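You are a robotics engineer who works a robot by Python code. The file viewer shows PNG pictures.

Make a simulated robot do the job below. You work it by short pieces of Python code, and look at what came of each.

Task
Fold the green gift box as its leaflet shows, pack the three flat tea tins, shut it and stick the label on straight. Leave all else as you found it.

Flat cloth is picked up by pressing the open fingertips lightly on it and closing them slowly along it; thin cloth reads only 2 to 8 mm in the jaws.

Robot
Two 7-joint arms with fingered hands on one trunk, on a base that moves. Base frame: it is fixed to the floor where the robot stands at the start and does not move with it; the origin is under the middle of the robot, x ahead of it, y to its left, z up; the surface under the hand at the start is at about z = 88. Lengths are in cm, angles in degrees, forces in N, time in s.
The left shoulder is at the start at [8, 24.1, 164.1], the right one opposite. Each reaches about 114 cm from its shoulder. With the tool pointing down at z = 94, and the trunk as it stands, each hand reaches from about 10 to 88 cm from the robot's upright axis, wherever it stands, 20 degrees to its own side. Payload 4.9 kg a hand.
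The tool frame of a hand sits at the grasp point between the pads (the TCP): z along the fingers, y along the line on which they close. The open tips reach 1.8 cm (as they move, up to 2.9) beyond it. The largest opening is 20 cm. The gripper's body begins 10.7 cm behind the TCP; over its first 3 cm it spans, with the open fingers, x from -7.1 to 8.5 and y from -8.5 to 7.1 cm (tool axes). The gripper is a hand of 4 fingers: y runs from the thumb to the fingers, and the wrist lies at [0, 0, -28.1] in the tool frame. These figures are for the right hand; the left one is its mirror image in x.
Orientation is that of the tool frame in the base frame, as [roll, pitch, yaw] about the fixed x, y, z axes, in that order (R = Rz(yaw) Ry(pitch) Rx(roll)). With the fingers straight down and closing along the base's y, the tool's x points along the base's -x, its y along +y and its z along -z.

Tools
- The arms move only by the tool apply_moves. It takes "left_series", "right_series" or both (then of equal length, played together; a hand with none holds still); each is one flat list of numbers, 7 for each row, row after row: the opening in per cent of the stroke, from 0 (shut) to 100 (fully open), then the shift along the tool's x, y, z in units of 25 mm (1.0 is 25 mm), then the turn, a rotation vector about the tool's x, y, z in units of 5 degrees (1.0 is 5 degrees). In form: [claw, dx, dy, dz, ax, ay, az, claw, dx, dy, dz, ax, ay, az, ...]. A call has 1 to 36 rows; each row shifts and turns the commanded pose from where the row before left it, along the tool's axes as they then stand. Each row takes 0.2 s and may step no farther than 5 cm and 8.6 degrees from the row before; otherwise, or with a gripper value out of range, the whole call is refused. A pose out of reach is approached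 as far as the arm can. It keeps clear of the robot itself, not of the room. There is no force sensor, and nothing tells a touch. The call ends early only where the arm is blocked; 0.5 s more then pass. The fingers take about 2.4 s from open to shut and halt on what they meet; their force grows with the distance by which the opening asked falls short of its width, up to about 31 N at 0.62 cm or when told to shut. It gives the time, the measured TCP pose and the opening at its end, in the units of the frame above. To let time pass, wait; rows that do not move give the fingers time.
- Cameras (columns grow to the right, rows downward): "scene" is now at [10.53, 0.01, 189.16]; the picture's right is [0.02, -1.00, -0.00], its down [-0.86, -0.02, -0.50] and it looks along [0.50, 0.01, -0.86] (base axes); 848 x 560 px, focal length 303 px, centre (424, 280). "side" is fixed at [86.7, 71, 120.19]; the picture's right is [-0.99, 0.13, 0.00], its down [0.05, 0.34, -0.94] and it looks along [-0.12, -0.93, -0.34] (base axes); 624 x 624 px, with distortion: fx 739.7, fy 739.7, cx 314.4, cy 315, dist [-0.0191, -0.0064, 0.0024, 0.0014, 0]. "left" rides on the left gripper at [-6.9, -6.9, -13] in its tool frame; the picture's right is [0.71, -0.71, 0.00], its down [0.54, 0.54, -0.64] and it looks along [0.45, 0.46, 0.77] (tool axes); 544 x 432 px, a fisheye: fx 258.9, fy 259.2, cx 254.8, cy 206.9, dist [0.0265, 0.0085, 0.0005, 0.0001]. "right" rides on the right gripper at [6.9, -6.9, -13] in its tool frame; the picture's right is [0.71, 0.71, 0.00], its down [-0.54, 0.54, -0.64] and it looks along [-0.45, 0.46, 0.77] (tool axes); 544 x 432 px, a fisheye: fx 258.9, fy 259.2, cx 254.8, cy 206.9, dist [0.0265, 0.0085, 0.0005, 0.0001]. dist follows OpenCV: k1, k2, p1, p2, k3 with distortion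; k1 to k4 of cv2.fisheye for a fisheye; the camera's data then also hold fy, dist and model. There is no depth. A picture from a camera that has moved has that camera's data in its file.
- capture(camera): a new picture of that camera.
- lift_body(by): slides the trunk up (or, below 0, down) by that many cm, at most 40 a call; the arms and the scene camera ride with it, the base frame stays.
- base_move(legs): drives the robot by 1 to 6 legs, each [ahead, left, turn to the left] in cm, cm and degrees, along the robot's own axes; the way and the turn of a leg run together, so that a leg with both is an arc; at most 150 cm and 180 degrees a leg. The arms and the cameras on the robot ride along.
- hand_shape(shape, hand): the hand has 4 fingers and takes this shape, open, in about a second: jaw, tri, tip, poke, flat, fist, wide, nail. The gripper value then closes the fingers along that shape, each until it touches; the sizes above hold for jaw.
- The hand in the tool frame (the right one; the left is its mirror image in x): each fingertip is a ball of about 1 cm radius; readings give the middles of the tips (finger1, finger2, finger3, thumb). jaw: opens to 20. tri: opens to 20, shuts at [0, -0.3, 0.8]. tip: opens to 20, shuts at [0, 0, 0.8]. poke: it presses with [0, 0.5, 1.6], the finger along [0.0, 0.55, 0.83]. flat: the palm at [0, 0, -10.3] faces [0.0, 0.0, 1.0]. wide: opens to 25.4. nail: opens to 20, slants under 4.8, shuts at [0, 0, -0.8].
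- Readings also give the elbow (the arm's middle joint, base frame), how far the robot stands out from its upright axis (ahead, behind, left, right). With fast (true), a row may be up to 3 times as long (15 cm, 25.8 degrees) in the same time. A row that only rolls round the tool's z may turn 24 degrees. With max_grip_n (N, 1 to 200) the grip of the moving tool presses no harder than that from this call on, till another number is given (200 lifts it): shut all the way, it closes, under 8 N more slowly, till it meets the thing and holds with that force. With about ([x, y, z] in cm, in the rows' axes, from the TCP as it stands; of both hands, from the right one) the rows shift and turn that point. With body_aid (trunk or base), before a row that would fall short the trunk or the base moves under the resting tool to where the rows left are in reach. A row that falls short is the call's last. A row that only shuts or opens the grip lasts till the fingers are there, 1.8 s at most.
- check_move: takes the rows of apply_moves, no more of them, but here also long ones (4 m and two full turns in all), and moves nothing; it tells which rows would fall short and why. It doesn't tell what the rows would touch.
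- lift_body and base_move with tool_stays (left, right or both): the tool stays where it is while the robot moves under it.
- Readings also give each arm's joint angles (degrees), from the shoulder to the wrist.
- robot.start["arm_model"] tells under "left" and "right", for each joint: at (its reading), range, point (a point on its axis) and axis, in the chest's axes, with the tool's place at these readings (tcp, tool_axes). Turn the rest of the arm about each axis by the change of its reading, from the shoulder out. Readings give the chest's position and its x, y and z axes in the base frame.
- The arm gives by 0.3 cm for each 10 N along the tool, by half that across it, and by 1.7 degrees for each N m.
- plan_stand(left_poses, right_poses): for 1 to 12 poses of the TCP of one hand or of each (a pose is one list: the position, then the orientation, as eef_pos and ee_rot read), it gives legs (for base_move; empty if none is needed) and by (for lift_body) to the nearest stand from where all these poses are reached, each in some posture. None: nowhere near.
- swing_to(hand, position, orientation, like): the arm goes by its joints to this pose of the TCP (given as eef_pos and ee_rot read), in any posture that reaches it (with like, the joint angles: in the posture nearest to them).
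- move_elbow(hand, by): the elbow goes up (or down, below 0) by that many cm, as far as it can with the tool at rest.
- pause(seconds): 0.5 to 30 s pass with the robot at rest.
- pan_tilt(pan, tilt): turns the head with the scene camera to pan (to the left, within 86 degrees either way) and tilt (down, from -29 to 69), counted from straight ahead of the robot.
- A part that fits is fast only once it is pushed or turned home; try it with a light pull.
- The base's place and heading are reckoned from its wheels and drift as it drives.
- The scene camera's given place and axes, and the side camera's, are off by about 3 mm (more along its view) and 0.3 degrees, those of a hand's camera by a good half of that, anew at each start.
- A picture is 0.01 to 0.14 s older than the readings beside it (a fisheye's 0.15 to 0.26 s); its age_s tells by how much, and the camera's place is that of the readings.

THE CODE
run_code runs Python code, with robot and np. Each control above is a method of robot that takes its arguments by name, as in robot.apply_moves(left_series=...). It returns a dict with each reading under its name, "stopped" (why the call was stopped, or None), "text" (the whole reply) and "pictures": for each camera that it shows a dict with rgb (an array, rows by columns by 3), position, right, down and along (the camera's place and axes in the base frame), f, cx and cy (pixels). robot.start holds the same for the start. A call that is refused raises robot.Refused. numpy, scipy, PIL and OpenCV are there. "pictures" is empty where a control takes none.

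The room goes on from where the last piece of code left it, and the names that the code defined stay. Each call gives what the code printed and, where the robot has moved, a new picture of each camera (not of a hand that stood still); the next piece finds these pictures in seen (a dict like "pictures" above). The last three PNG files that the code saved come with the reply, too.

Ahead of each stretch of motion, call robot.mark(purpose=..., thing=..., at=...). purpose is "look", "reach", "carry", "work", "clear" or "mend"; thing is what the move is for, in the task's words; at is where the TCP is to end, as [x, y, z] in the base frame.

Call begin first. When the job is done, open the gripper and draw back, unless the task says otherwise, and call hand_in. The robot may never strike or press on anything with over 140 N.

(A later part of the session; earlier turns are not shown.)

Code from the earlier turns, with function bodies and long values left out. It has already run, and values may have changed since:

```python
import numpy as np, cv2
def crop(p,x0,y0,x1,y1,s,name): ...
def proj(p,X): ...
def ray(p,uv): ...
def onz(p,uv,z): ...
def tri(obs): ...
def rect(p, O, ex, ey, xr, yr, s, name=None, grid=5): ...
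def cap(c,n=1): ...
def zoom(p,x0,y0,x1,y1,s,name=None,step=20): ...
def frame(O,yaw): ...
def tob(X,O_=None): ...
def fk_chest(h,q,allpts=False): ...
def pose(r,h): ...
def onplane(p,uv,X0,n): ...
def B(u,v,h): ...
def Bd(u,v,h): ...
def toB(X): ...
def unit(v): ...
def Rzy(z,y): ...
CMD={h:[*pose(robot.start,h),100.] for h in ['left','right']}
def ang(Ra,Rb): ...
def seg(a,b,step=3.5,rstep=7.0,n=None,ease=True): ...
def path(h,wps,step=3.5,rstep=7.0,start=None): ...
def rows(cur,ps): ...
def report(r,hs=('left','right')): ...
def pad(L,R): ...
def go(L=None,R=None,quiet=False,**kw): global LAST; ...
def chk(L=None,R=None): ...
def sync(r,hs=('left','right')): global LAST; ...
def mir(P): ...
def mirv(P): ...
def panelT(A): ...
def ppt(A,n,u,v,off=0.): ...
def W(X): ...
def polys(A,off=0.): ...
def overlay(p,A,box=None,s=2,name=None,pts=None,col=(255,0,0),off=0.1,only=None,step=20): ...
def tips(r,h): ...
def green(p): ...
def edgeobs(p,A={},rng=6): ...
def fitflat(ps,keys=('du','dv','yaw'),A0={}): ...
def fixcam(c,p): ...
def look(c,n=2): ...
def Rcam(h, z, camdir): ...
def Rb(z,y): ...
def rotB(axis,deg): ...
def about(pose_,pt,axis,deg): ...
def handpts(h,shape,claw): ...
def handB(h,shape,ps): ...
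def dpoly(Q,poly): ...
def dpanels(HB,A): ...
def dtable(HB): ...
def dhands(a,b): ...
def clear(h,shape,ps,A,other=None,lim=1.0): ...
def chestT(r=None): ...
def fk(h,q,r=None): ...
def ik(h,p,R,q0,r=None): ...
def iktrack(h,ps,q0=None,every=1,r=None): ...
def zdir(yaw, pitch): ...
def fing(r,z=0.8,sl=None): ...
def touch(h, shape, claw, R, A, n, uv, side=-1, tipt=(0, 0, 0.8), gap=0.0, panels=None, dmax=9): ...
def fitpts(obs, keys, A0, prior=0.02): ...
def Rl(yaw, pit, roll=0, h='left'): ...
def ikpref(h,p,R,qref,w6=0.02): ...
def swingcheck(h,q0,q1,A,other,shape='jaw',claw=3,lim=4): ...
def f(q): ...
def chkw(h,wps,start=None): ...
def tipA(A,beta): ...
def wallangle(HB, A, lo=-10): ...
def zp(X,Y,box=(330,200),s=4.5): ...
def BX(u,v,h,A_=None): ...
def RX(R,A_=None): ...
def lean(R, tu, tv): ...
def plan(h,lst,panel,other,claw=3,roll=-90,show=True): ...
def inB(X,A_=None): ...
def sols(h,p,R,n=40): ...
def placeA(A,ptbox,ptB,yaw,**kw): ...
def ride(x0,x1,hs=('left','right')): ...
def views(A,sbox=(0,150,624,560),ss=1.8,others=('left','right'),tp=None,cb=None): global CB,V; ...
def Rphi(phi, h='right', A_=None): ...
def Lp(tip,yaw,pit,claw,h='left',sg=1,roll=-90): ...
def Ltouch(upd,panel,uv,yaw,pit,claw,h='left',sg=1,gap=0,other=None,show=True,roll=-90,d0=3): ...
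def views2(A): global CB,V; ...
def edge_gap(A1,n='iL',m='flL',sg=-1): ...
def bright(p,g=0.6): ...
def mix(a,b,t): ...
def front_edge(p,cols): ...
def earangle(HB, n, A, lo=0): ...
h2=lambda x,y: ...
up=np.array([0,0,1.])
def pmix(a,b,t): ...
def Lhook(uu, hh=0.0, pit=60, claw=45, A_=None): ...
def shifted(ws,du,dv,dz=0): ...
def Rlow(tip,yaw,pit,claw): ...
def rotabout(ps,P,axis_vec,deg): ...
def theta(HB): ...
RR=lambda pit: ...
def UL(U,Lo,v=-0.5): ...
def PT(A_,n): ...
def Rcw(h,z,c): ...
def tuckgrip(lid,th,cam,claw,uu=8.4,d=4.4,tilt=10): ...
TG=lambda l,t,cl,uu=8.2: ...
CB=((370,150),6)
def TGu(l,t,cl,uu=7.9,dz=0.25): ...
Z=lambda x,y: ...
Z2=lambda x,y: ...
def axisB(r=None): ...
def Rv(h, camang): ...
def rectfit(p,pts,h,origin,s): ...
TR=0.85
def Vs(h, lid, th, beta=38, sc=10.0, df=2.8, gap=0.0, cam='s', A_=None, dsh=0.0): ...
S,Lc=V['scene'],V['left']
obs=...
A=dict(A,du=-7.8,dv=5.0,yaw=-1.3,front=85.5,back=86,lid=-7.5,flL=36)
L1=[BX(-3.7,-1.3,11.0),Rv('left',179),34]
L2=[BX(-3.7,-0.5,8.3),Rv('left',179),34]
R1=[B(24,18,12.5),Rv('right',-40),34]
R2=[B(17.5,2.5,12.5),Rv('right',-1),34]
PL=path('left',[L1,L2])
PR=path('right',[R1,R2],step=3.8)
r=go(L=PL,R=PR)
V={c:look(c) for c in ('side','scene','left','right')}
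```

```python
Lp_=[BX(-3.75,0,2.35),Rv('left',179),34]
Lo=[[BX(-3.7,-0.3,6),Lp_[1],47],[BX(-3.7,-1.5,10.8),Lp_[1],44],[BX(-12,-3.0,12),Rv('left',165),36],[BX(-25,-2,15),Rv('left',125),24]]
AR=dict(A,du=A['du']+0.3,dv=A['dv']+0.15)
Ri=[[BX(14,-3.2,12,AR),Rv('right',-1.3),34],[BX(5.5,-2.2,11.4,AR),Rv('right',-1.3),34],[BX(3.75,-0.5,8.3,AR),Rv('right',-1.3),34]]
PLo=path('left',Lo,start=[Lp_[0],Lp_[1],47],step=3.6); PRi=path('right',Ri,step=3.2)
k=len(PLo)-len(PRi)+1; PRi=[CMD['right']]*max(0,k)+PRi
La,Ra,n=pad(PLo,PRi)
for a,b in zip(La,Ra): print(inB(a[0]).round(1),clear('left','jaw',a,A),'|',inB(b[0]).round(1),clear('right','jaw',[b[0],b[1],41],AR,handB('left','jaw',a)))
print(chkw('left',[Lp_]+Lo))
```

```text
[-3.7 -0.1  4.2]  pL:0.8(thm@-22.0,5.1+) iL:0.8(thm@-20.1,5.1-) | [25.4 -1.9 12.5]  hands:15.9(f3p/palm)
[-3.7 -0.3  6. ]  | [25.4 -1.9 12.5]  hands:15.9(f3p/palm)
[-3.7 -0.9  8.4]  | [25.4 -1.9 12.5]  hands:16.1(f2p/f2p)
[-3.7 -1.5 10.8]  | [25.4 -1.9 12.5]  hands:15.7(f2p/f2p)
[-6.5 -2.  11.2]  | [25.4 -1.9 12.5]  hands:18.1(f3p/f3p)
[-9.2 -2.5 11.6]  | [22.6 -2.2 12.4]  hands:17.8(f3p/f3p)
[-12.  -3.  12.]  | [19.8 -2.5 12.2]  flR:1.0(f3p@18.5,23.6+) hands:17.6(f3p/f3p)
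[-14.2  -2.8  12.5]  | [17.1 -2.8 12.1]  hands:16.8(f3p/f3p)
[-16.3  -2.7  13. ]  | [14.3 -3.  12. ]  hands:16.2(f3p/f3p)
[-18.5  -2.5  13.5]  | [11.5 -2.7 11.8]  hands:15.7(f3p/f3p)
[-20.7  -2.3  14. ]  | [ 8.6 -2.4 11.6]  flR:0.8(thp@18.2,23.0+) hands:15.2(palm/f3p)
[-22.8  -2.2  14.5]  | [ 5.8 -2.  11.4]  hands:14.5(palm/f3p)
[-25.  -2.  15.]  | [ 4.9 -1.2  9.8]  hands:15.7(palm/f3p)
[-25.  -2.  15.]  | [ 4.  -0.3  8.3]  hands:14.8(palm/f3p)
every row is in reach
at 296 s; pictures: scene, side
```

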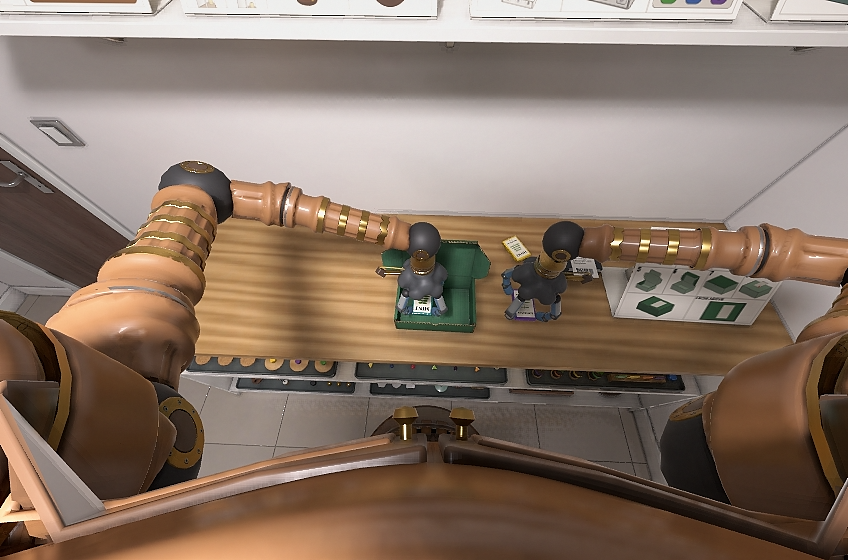

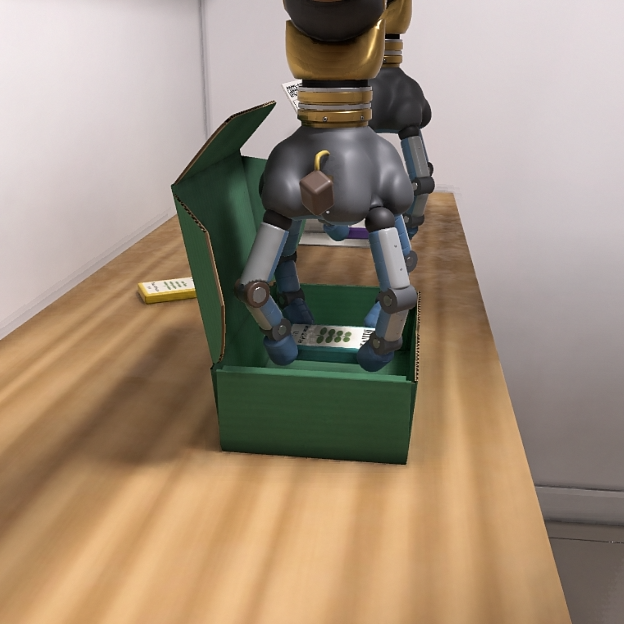

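```python
Lp_=[BX(-3.95,0,2.3),Rv('left',179),34]
robot.mark(purpose='carry',thing='teal tea tin',at=[float(x) for x in Lp_[0]])
r=go(L=path('left',[(Lp_[0]+1.5*up,Lp_[1],34,dict(n=2)),Lp_+[dict(n=2)],(None,None,47,dict(n=1)),(None,None,47,dict(n=1))]))
print(r['left_fingertips'])
Lo[0][0]=BX(-3.9,-0.2,6)
PLo=path('left',Lo,step=3.6); PRi=[CMD['right']]*5+path('right',Ri,step=3.2)
robot.mark(purpose='carry',thing='purple tea tin',at=[float(x) for x in BX(3.75,0,2.4,AR)])
r=go(L=PLo,R=PRi)
V={c:look(c) for c in ('side','scene','left','right')}
overlay(V['right'],AR,None,2,'b.png',step=50); overlay(V['scene'],A,(350,230,510,350),6,'c.png')
```

```text
left tcp [-11.69   4.97   2.43] err [ 0.06 -0.12  0.13] rot err 0.3 gap 9.39 jaw q [25.9, 71.7, -120.9, 105.3, -118.0, 67.3, 133.3]
t 297.7 stopped None chest [28.23, 20.1, 152.43]
[[-5.46, -0.09, 0.67], [0.07, 5.42, 0.69], [5.32, 0.2, 0.68], [-0.01, -5.53, 0.83]]
left tcp [-32.96   3.42  14.95] err [-0.12 -0.15 -0.05] rot err 0.3 gap 4.8 jaw q [48.3, 96.7, -127.3, 126.0, -108.5, 56.5, 70.1]
right tcp [-3.82  4.6   8.34] err [-0.06  0.03  0.04] rot err 0.3 gap 8.54 jaw q [36.3, 69.9, -115.2, 114.6, 60.2, -77.4, -46.1]
t 301.6 stopped None chest [28.44, 20.26, 152.6]
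at 302 s; pictures: scene, right, left, side, b.png, c.png
```

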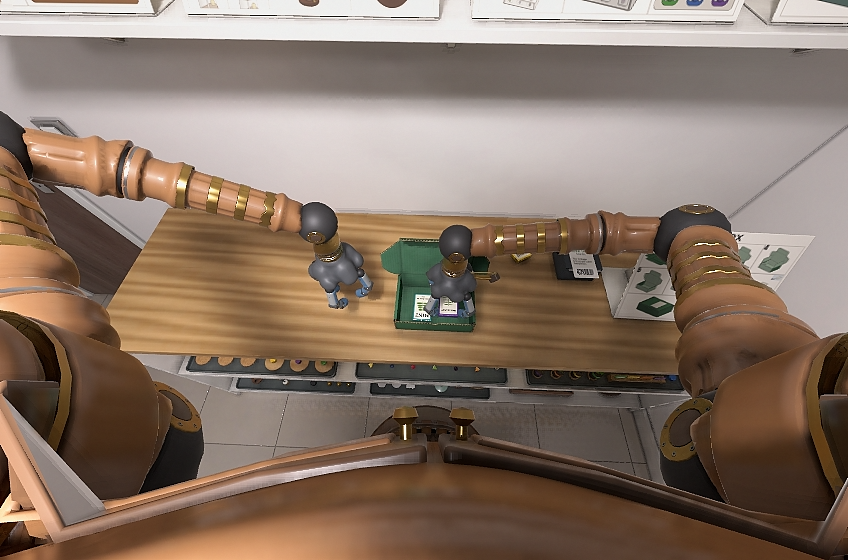

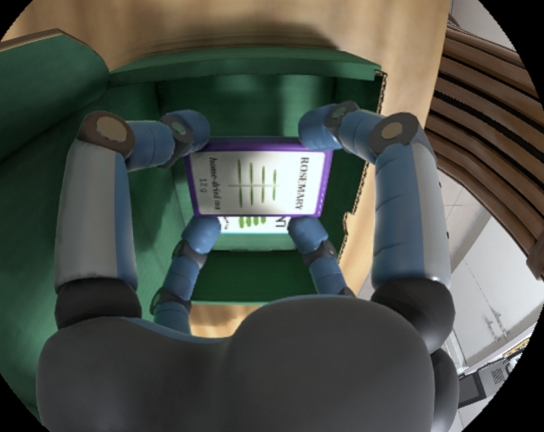

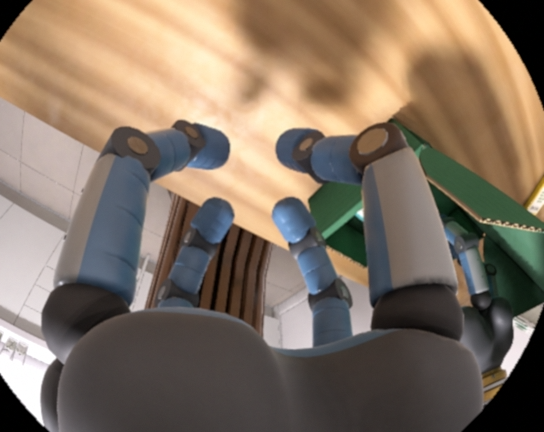

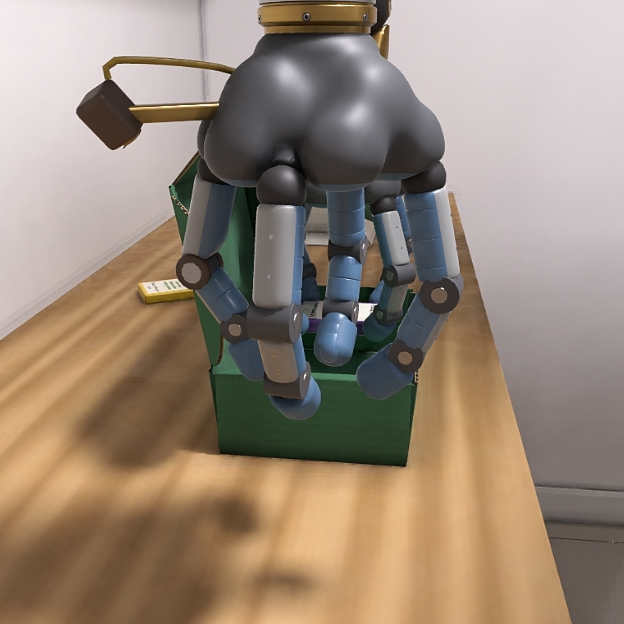

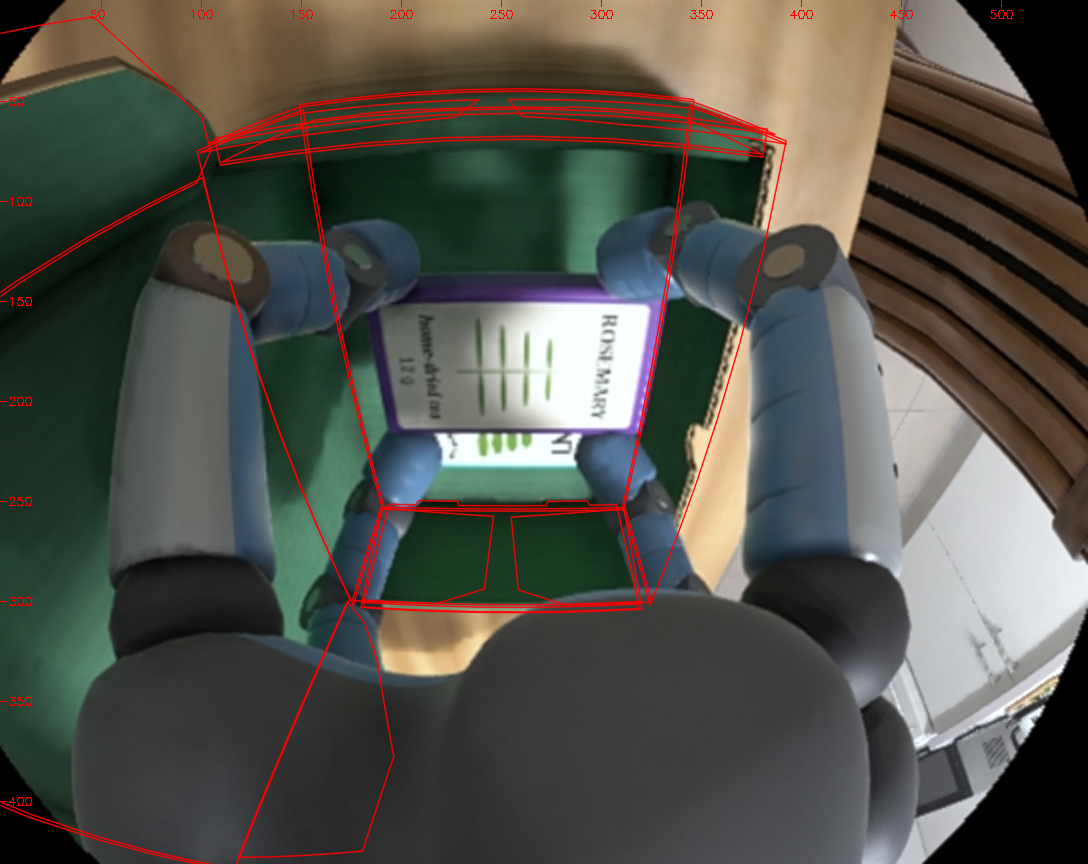

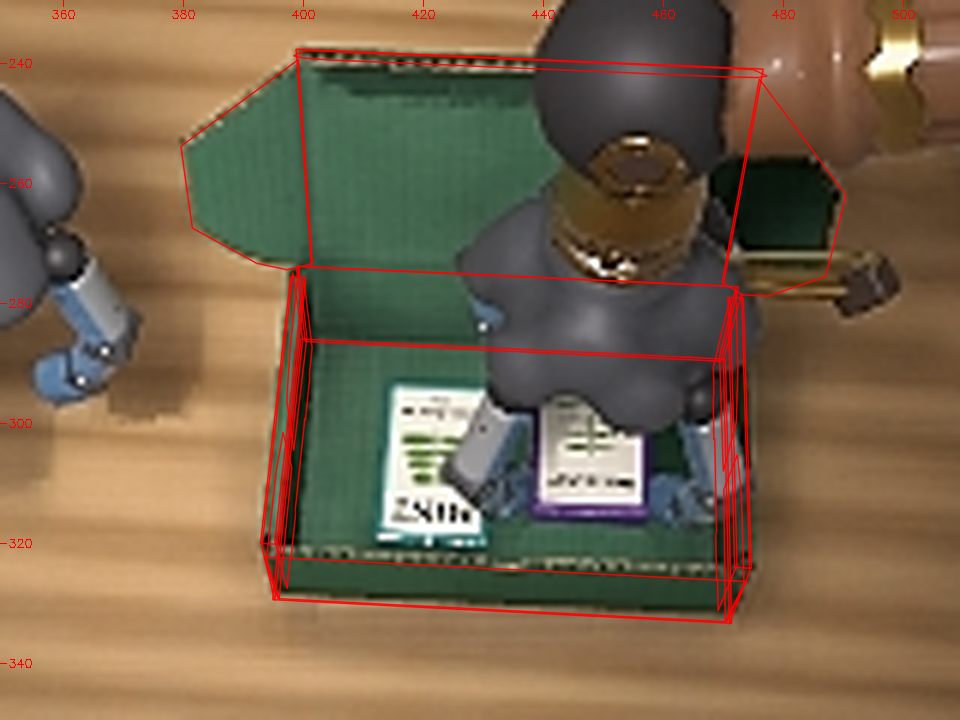

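```python
A=dict(A,dv=5.15,front=87,flR=56)
Rp_=[BX(3.95,0.1,2.42),Rv('right',-1.3),34]
robot.mark(purpose='carry',thing='purple tea tin',at=[float(x) for x in Rp_[0]])
r=go(R=path('right',[(Rp_[0]+1.5*up,Rp_[1],34,dict(n=2)),Rp_+[dict(n=2)],(None,None,48,dict(n=1)),(None,None,48,dict(n=1))]))
print(r['right_fingertips'])
zoom(look('right'),120,60,400,300,3,'a.png')
Ro=[[BX(3.9,-0.1,6),Rp_[1],48],[BX(3.8,-1.6,10.8),Rp_[1],44],[BX(10,-3.6,11.8),Rp_[1],42],[BX(20,-3.2,12),Rv('right',4),46],[B(20.5,12,11),Rv('right',16),52],[B(20.7,27.5,9),Rv('right',28),54]]
P=path('right',Ro,step=4)
cl=[clear('right','jaw',w,A,None,0.7) for w in P]; print(cl); ck=chkw('right',Ro); print(ck)
if ck=='every row is in reach':
    robot.mark(purpose='reach',thing='yellow tea tin',at=[float(x) for x in B(20.7,28.4,2.1)])
    r=go(R=P)
    V={c:look(c) for c in ('side','scene','left','right')}
    zoom(V['right'],100,40,440,340,3,'b.png'); overlay(V['scene'],A,(350,230,510,350),6,'c.png')
```

```text
right tcp [-3.95  5.05  2.32] err [-0.1  -0.11 -0.1 ] rot err 0.4 gap 9.66 jaw q [35.0, 66.5, -118.7, 108.1, 56.9, -73.0, -48.1]
t 303.7 stopped None chest [28.43, 20.29, 152.64]
[[5.68, -0.16, 0.78], [-0.1, 5.63, 0.66], [-5.69, 0.09, 0.82], [-0.03, -5.85, 0.77]]
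['', '', '', '', '', '', '', '', ' flR:0.1(f3p@18.3,23.5-)', '', '', '', '', '', '', '']
every row is in reach
right tcp [20.47 27.37  8.98] err [-0.23 -0.13 -0.02] rot err 0.4 gap 10.77 jaw q [44.4, 81.0, -115.0, 82.4, 83.3, -64.4, -120.3]
t 307.5 stopped None chest [28.29, 20.12, 152.38]
at 308 s; pictures: scene, right, side, a.png, b.png, c.png
```

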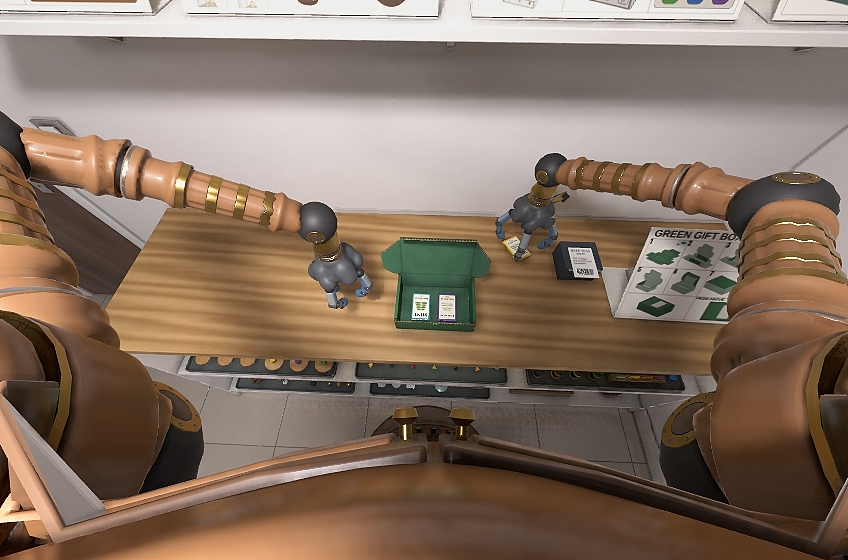

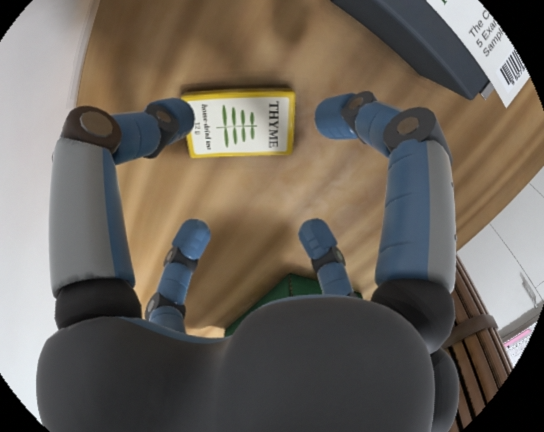

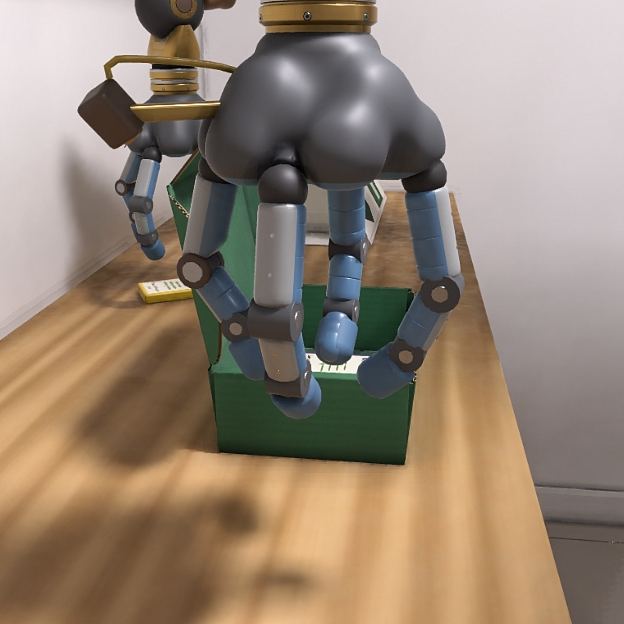

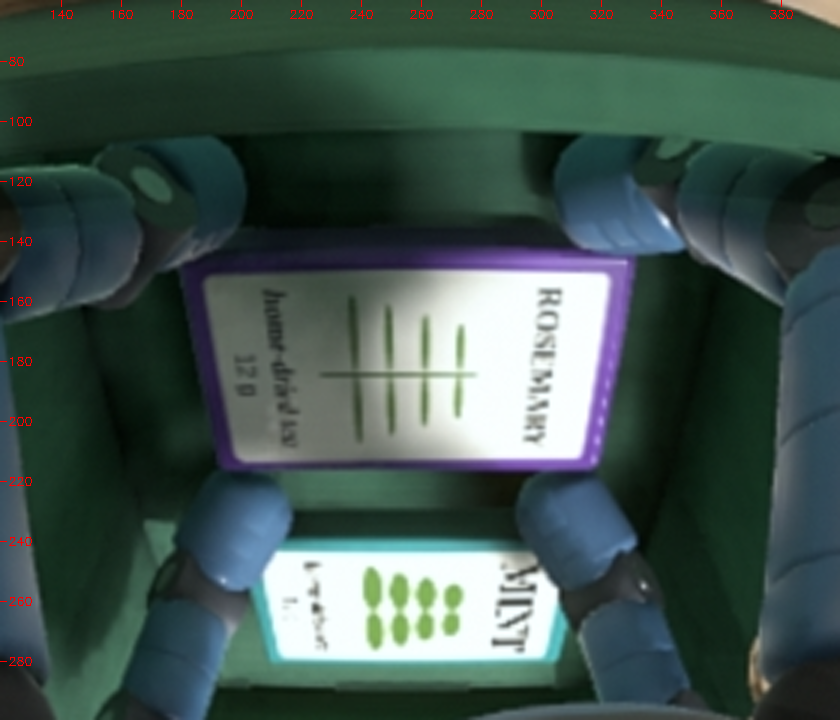

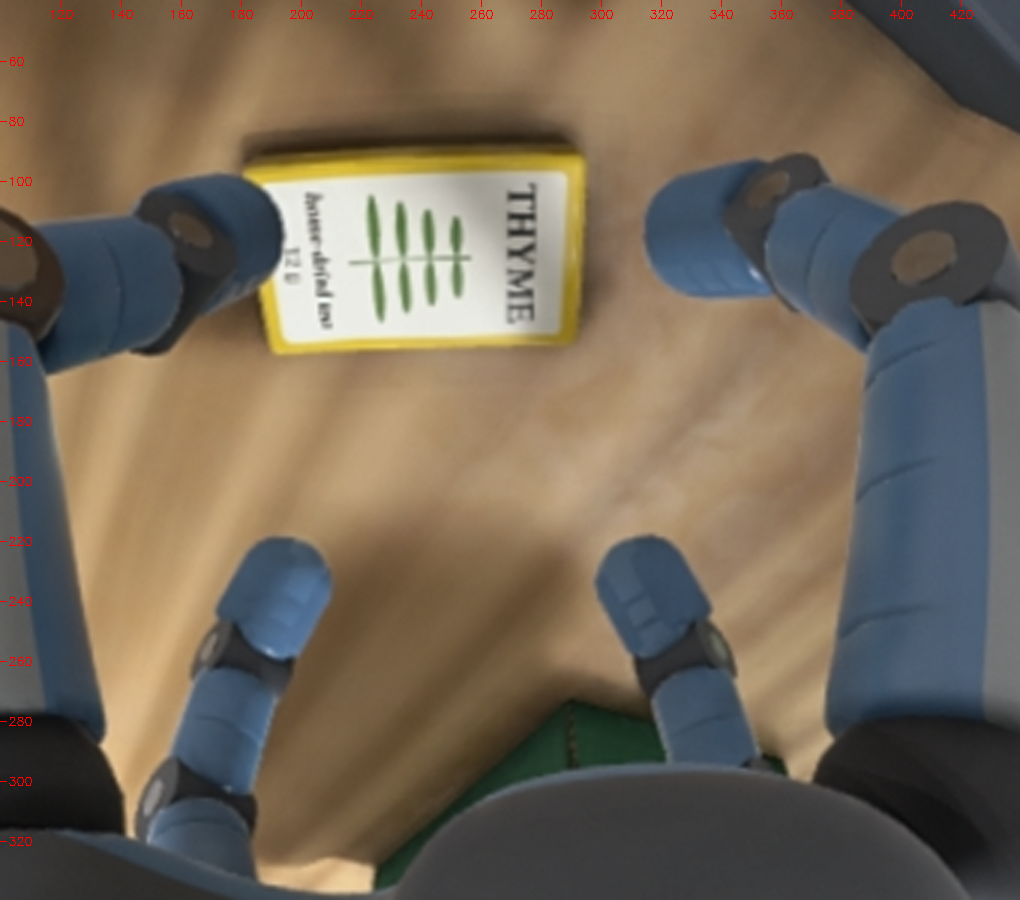

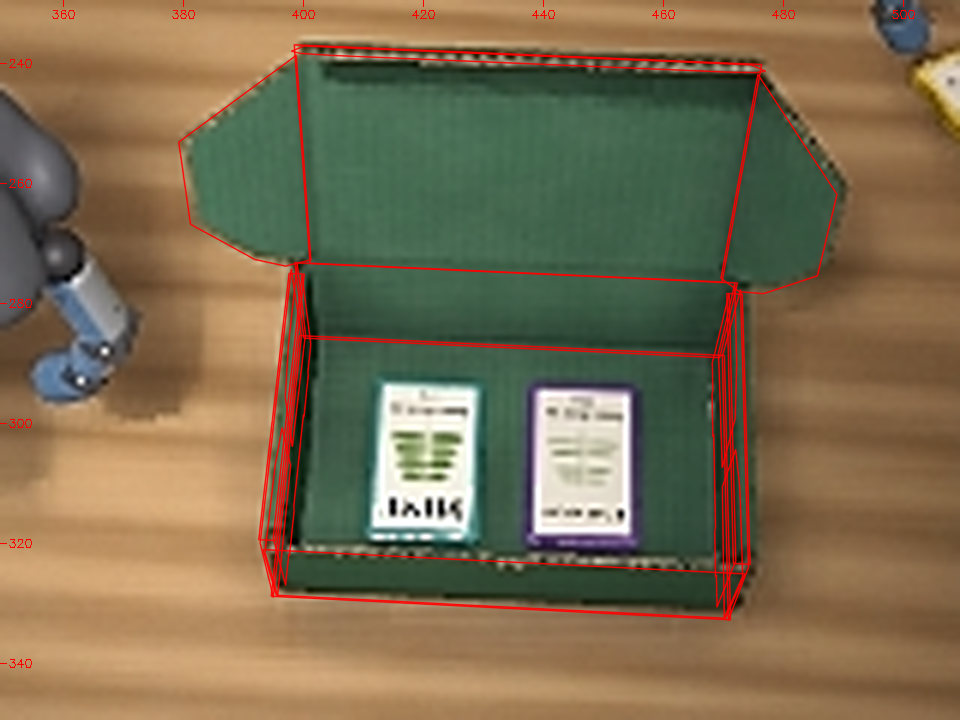

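```python
A=dict(A,du=-7.75,dv=5.3,yaw=-0.6,flR=54)
ub=RX(np.eye(3))@Bd(1,0,0); vb=RX(np.eye(3))@Bd(0,1,0)
T=rectfit(V['right'],[(586,160),(578,344),(274,354),(243,170)],1.7,(100,40),3); cy=T.mean(0); d=(T[3]-T[0])+(T[2]-T[1]); ay=np.degrees(np.arctan2(d[1],d[0])); print(cy.round(2),round(ay,1),np.linalg.norm(d)/2,np.linalg.norm(T[1]+T[2]-T[0]-T[3])/2)
Yg=[B(cy[0]+0.15,cy[1]+0.1,2.08),Rv('right',ay-90),54]
Yc=[[Yg[0]+2*up,Yg[1],34],[B(21,18,9.5),Rv('right',0),34],[B(17,4,12),Rv('right',-40),34],[BX(11,-4.0,12),Rv('right',-72),34],[BX(2,-2.2,11.4),Rv('right',-89),34],[BX(-0.3,-0.6,8.6),Rv('right',-90.6),34]]
P=path('right',Yc,start=[Yg[0],Yg[1],34],step=3.6,rstep=7.5)
print([clear('right','jaw',[w[0],w[1],42],A,None,0.8) for w in P]); ck=chkw('right',[Yg]+Yc+[[BX(-0.3,0,4.1),Yc[-1][1],34]]); print(ck)
```

```text
[21.22 29.28] 119.2 9.103530979568301 5.656349712773904
['', '', '', '', '', '', '', '', '', '', '', '', '', '', ' flR:0.8(f3p@19.1,23.6-)', ' flR:0.6(f3p@18.7,23.4+)', '', '', '', '', '']
every row is in reach
at 308 s; pictures: scene, side
```

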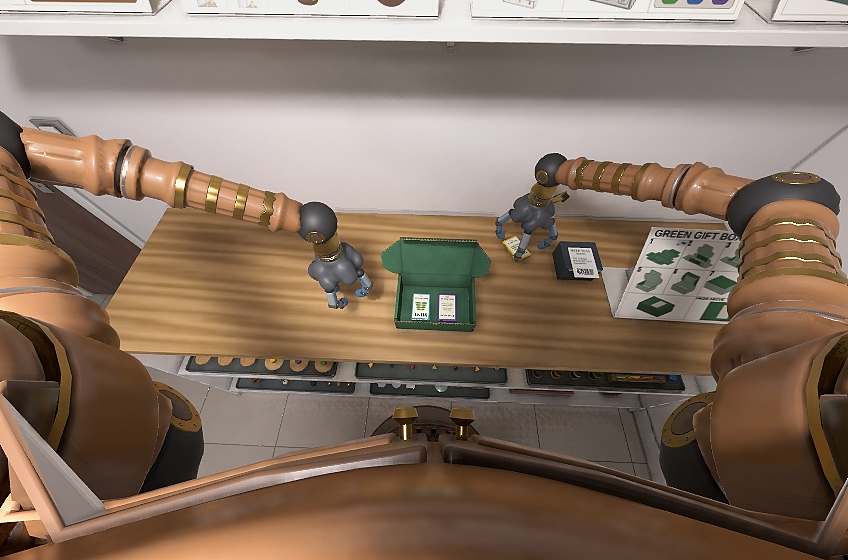

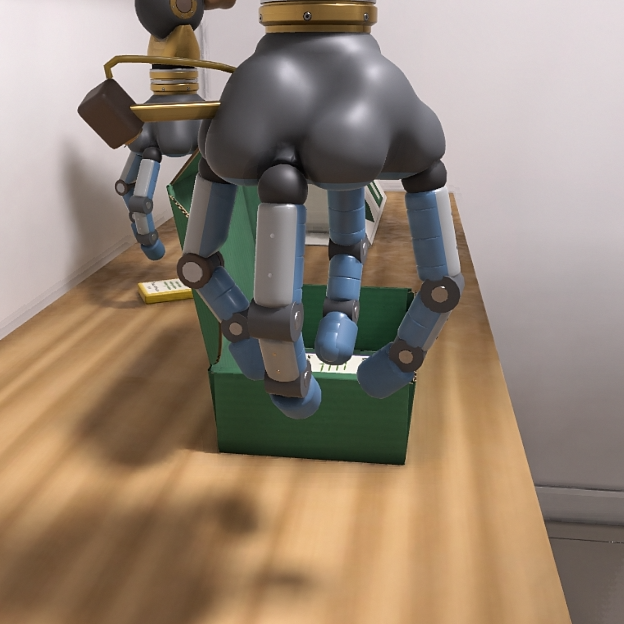

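```python
robot.mark(purpose='reach',thing='yellow tea tin',at=[float(x) for x in Yg[0]])
r=go(R=path('right',[(Yg[0]+3.5*up-Bd(0.1,0.2,0),Yg[1],54,dict(n=2)),Yg+[dict(n=3)],(None,None,34,dict(n=1)),(None,None,34,dict(n=1))]),max_grip_n=10)
print(r['right_fingertips'])
Yc[2][0]=B(17,2.5,12); Yc[3][0]=BX(11,-4.8,12)
robot.mark(purpose='carry',thing='yellow tea tin',at=[float(x) for x in BX(-0.3,0,4.1)])
if min(np.linalg.norm(np.array(r['right_fingertips'])[:,:2],axis=1))>4.6:
    r=go(R=path('right',Yc,step=3.6,rstep=7.5)); print(r['right_fingertips'])
    V={c:look(c) for c in ('side','scene','left','right')}
    overlay(V['right'],A,None,2,'b.png',step=50)
```

```text
right tcp [21.38 29.37  2.01] err [ 0.01 -0.01 -0.07] rot err 0.2 gap 8.37 jaw q [40.5, 75.0, -116.6, 70.7, 82.9, -60.3, -127.5]
t 311.1 stopped None chest [28.39, 20.15, 152.62]
[[4.79, -0.22, 0.76], [-0.22, 4.8, 0.71], [-5.21, 0.2, 0.78], [-0.02, -4.98, 0.62]]
right tcp [-8.08  4.68  8.37] err [-0.02 -0.03 -0.23] rot err 0.3 gap 8.44 jaw q [35.6, 56.0, -104.7, 111.6, 53.0, -90.6, 36.9]
t 316.6 stopped None chest [28.38, 20.36, 152.68]
[[4.79, -0.07, 0.67], [-0.13, 4.83, 0.68], [-5.19, 0.17, 0.72], [-0.02, -4.98, 0.62]]
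at 317 s; pictures: scene, right, side, b.png
```

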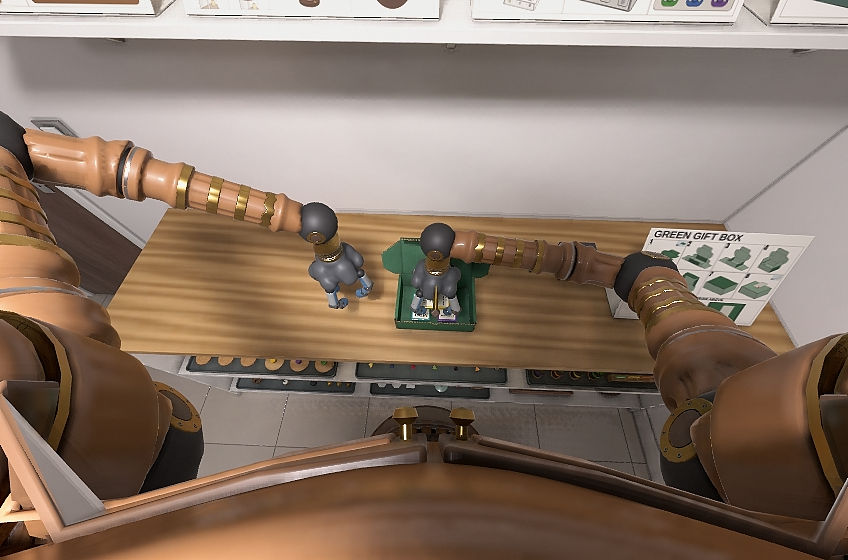

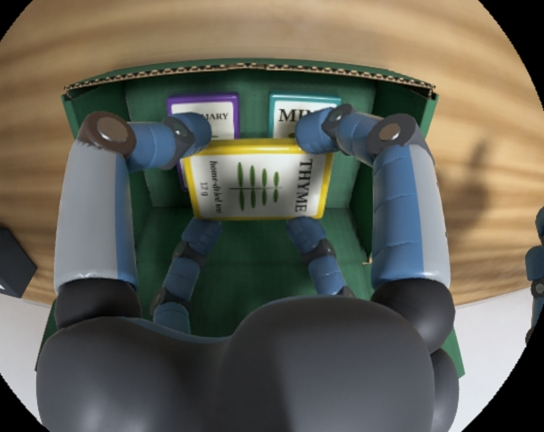

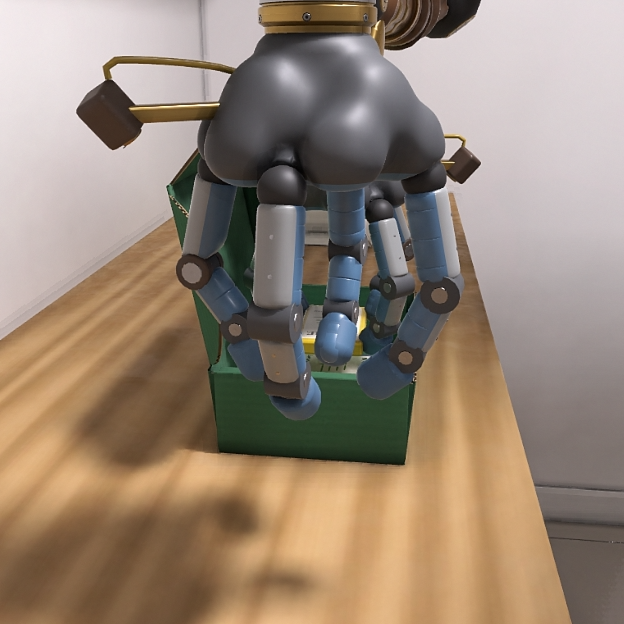

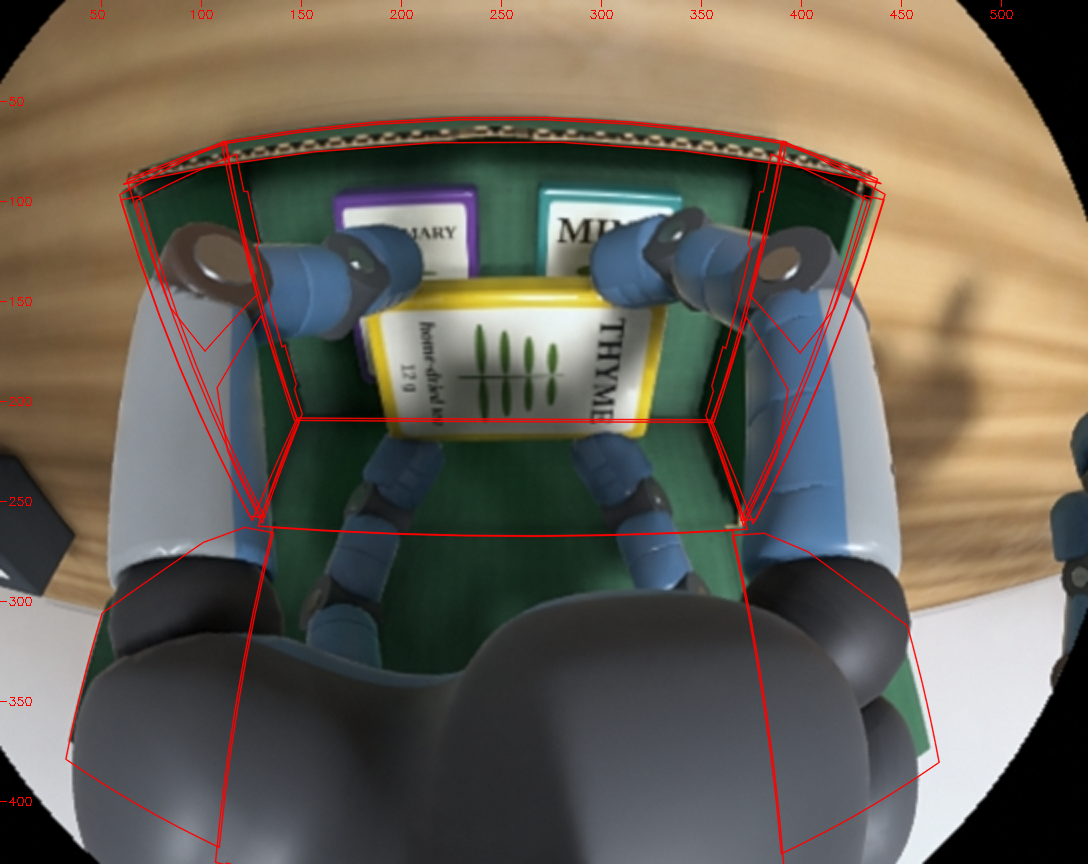

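```python
Yp=[BX(-0.3,-0.1,4.25),Rv('right',-90.6),34]
robot.mark(purpose='carry',thing='yellow tea tin',at=[float(x) for x in Yp[0]])
r=go(R=path('right',[(Yp[0]+1.3*up,Yp[1],34,dict(n=2)),Yp+[dict(n=2)],(None,None,46,dict(n=1)),(None,None,46,dict(n=1))]))
print(inB(tips(r,'right')).round(1))
def Vs(h,lid,th,beta=25,sc=10.3,df=3.3,gap=0.,cam='s',A_=None,lor=None,tg=0.0):
    # two fingertips on the side flap (angle th), two on the lid's top; lor: lid angle used for the hand's turn
    sg=1 if h=='right' else -1; M,o=PT(dict(A_ or A,lid=lid),'lid'); b=np.radians(beta); t=np.radians(th)
    dref=df*np.sin(np.radians(100))-(TR+.12)*np.cos(np.radians(100))
    side=(dref+TR+.12+tg)/np.cos(b); claw=(side/2**.5-1)*10
    lo=np.array([10.8+df*np.cos(t)+(TR+.12+gap)*np.sin(t),df*np.sin(t)-(TR+.12+gap)*np.cos(t)])
    X=o+M@np.array([sg*lo[0],15.05+sc,lo[1]])
    M2=M if lor is None else PT(dict(A_ or A,lid=lor),'lid')[0]
    z=M2@np.array([-sg*np.cos(b),0,np.sin(b)]); n=M2@np.array([-sg*np.sin(b),0,-np.cos(b)]); c={'s':M2[:,1],'out':n,'in':-n}[cam]
    return [X+side/2*n-0.8*z,Rcw(h,z,c),claw]
HRa=handB('right','jaw',[Yp[0],Yp[1],46])
for cam in ('s','out'):
  for lor in (None,8):
    VL=[Vs('left',-7.5,36,gap=1.5,cam=cam,lor=lor)]+[Vs('left',-7.5,t,cam=cam,lor=lor) for t in (36,60,85,108)]+[Vs('left',l,100,cam=cam) for l in (20,45,64)]
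    m=pmix(CMD['left'],VL[0],.6); m[0]=BX(-23,7,17)
    print(cam,lor,chkw('left',[m]+VL)[:200],round(ang(CMD['left'][1],VL[0][1])))
for t,g in ((36,1.5),(36,0),(60,0),(85,0),(100,0),(108,0)):
    w=Vs('left',-7.5,t,gap=g); print(t,inB(w[0]).round(1),round(w[2]),clear('left','jaw',w,dict(A,flL=t),HRa))
```

```text
right tcp [-8.18  5.2   4.22] err [-0.13 -0.01 -0.03] rot err 0.3 gap 9.06 jaw q [35.4, 54.5, -107.3, 107.2, 50.8, -86.5, 35.1]
t 318.5 stopped None chest [28.27, 20.33, 152.49]
[[-4.  -3.9  3.5]
 [-4.   3.9  3.5]
 [ 3.4  4.   3.4]
 [ 3.4 -4.   3.4]]
s None left hand would fall short: row 9 (row 9: joint 3, 5 at its end (1 is at the shoulder); short by 3.6 cm and 19.0 degrees; another posture of the arm reaches the last pose; with body_aid the robot look 153
s 8 left hand would fall short: row 9 (row 9: joint 3, 5 at its end (1 is at the shoulder); short by 3.0 cm and 16.0 degrees; another posture of the arm reaches the last pose; with body_aid the robot look 162
out None every row is in reach 104
out 8 every row is in reach 105
36 [-14.6  12.8  17. ] 24  hands:9.0(f3d/f2p)
36 [-13.7  11.6  17.3] 24  flL:-0.3(thd@-14.1,27.8-) hands:7.9(f3d/f2p)
60 [-13.   10.4  17.5] 24  lid:0.8(f1d@-11.2,27.8-) flL:-0.3(f3d@-14.1,22.9-) hands:6.9(f3d/f2p)
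85 [-11.8   9.6  17.7] 24  lid:-0.0(f1d@-10.0,27.8-) flL:-0.3(f3d@-14.1,22.9-) hands:5.5(f3d/f2p)
100 [-10.9   9.4  17.7] 24  lid:-0.3(f1d@-9.1,27.8-) flL:-0.2(f3d@-14.1,22.9-) hands:4.7(f3d/f2p)
108 [-10.4   9.4  17.7] 24  lid:-0.3(f1d@-8.7,27.8-) flL:-0.2(f3d@-14.1,22.9-) hands:4.3(f3d/f2p)
at 319 s; pictures: scene, right, side
```

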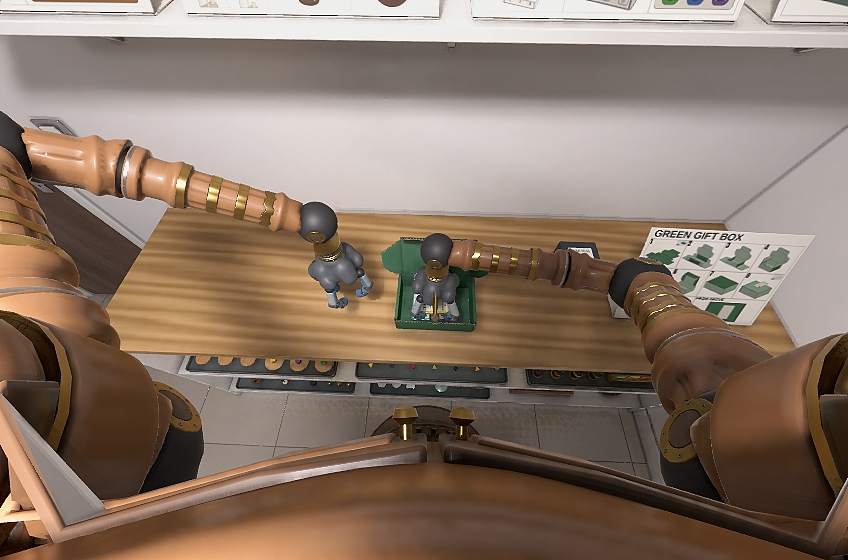

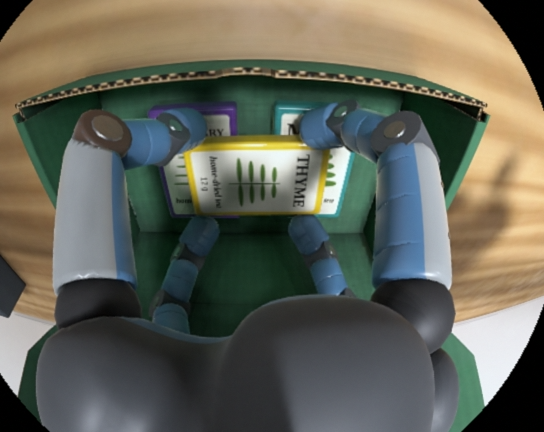

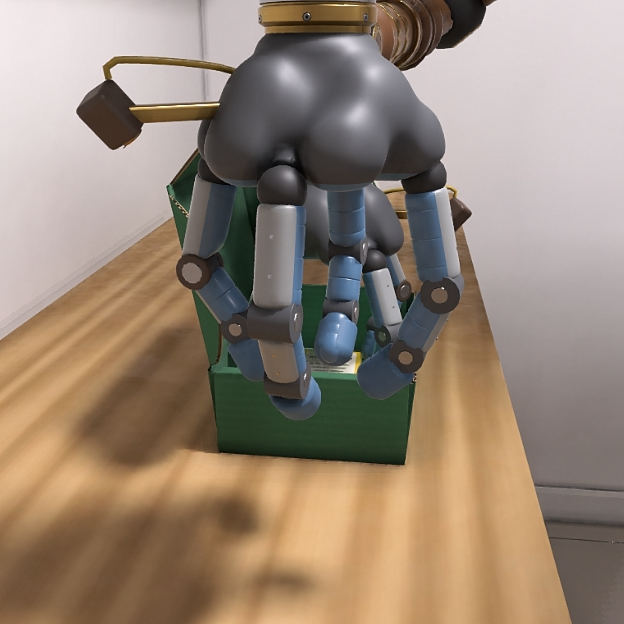

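```python
VLo=lambda l,t,g=0.,A_=None:Vs('left',l,t,gap=g,cam='out',tg=0.3,A_=A_)
v0=VLo(-7.5,36,1.5); m=pmix(CMD['left'],v0,.6); m[0]=BX(-22.5,9,17)
PL=path('left',[m,v0],rstep=7.5)
print([clear('left','jaw',w,A,None,1.0) for w in PL]); ck=chkw('left',[m,v0]); print(ck)
Ra=[Yp[0]-1.15*up,Yp[1],47]
if ck=='every row is in reach':
    robot.mark(purpose='reach',thing='green gift box: left lid flap',at=[float(x) for x in v0[0]])
    r=go(L=PL,R=path('right',[Ra+[dict(n=4)]]))
    print(inB(tips(r,'right')).round(1))
    V={c:look(c) for c in ('side','scene','left','right')}
    overlay(V['left'],A,None,2,'a.png',step=50); overlay(V['scene'],A,(340,220,500,340),6,'c.png')
```

```text
['', '', '', '', '', '', '', '', '', '', '', '', '', '', '']
every row is in reach
left tcp [-22.    18.32  16.93] err [ 0.16 -0.08 -0.07] rot err 0.3 gap 5.3 jaw q [26.7, 52.8, -86.5, 27.4, -28.7, 109.8, -66.1]
right tcp [-8.02  5.13  3.55] err [ 0.03 -0.07  0.45] rot err 0.4 gap 9.1 jaw q [35.3, 54.1, -107.6, 106.6, 50.3, -86.1, 34.8]
t 322.8 stopped None chest [28.24, 20.45, 152.48]
[[-3.9 -4.   2.8]
 [-3.9  3.8  2.9]
 [ 3.4  3.9  2.8]
 [ 3.6 -4.1  2.9]]
at 323 s; pictures: scene, right, left, side, a.png, c.png
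```

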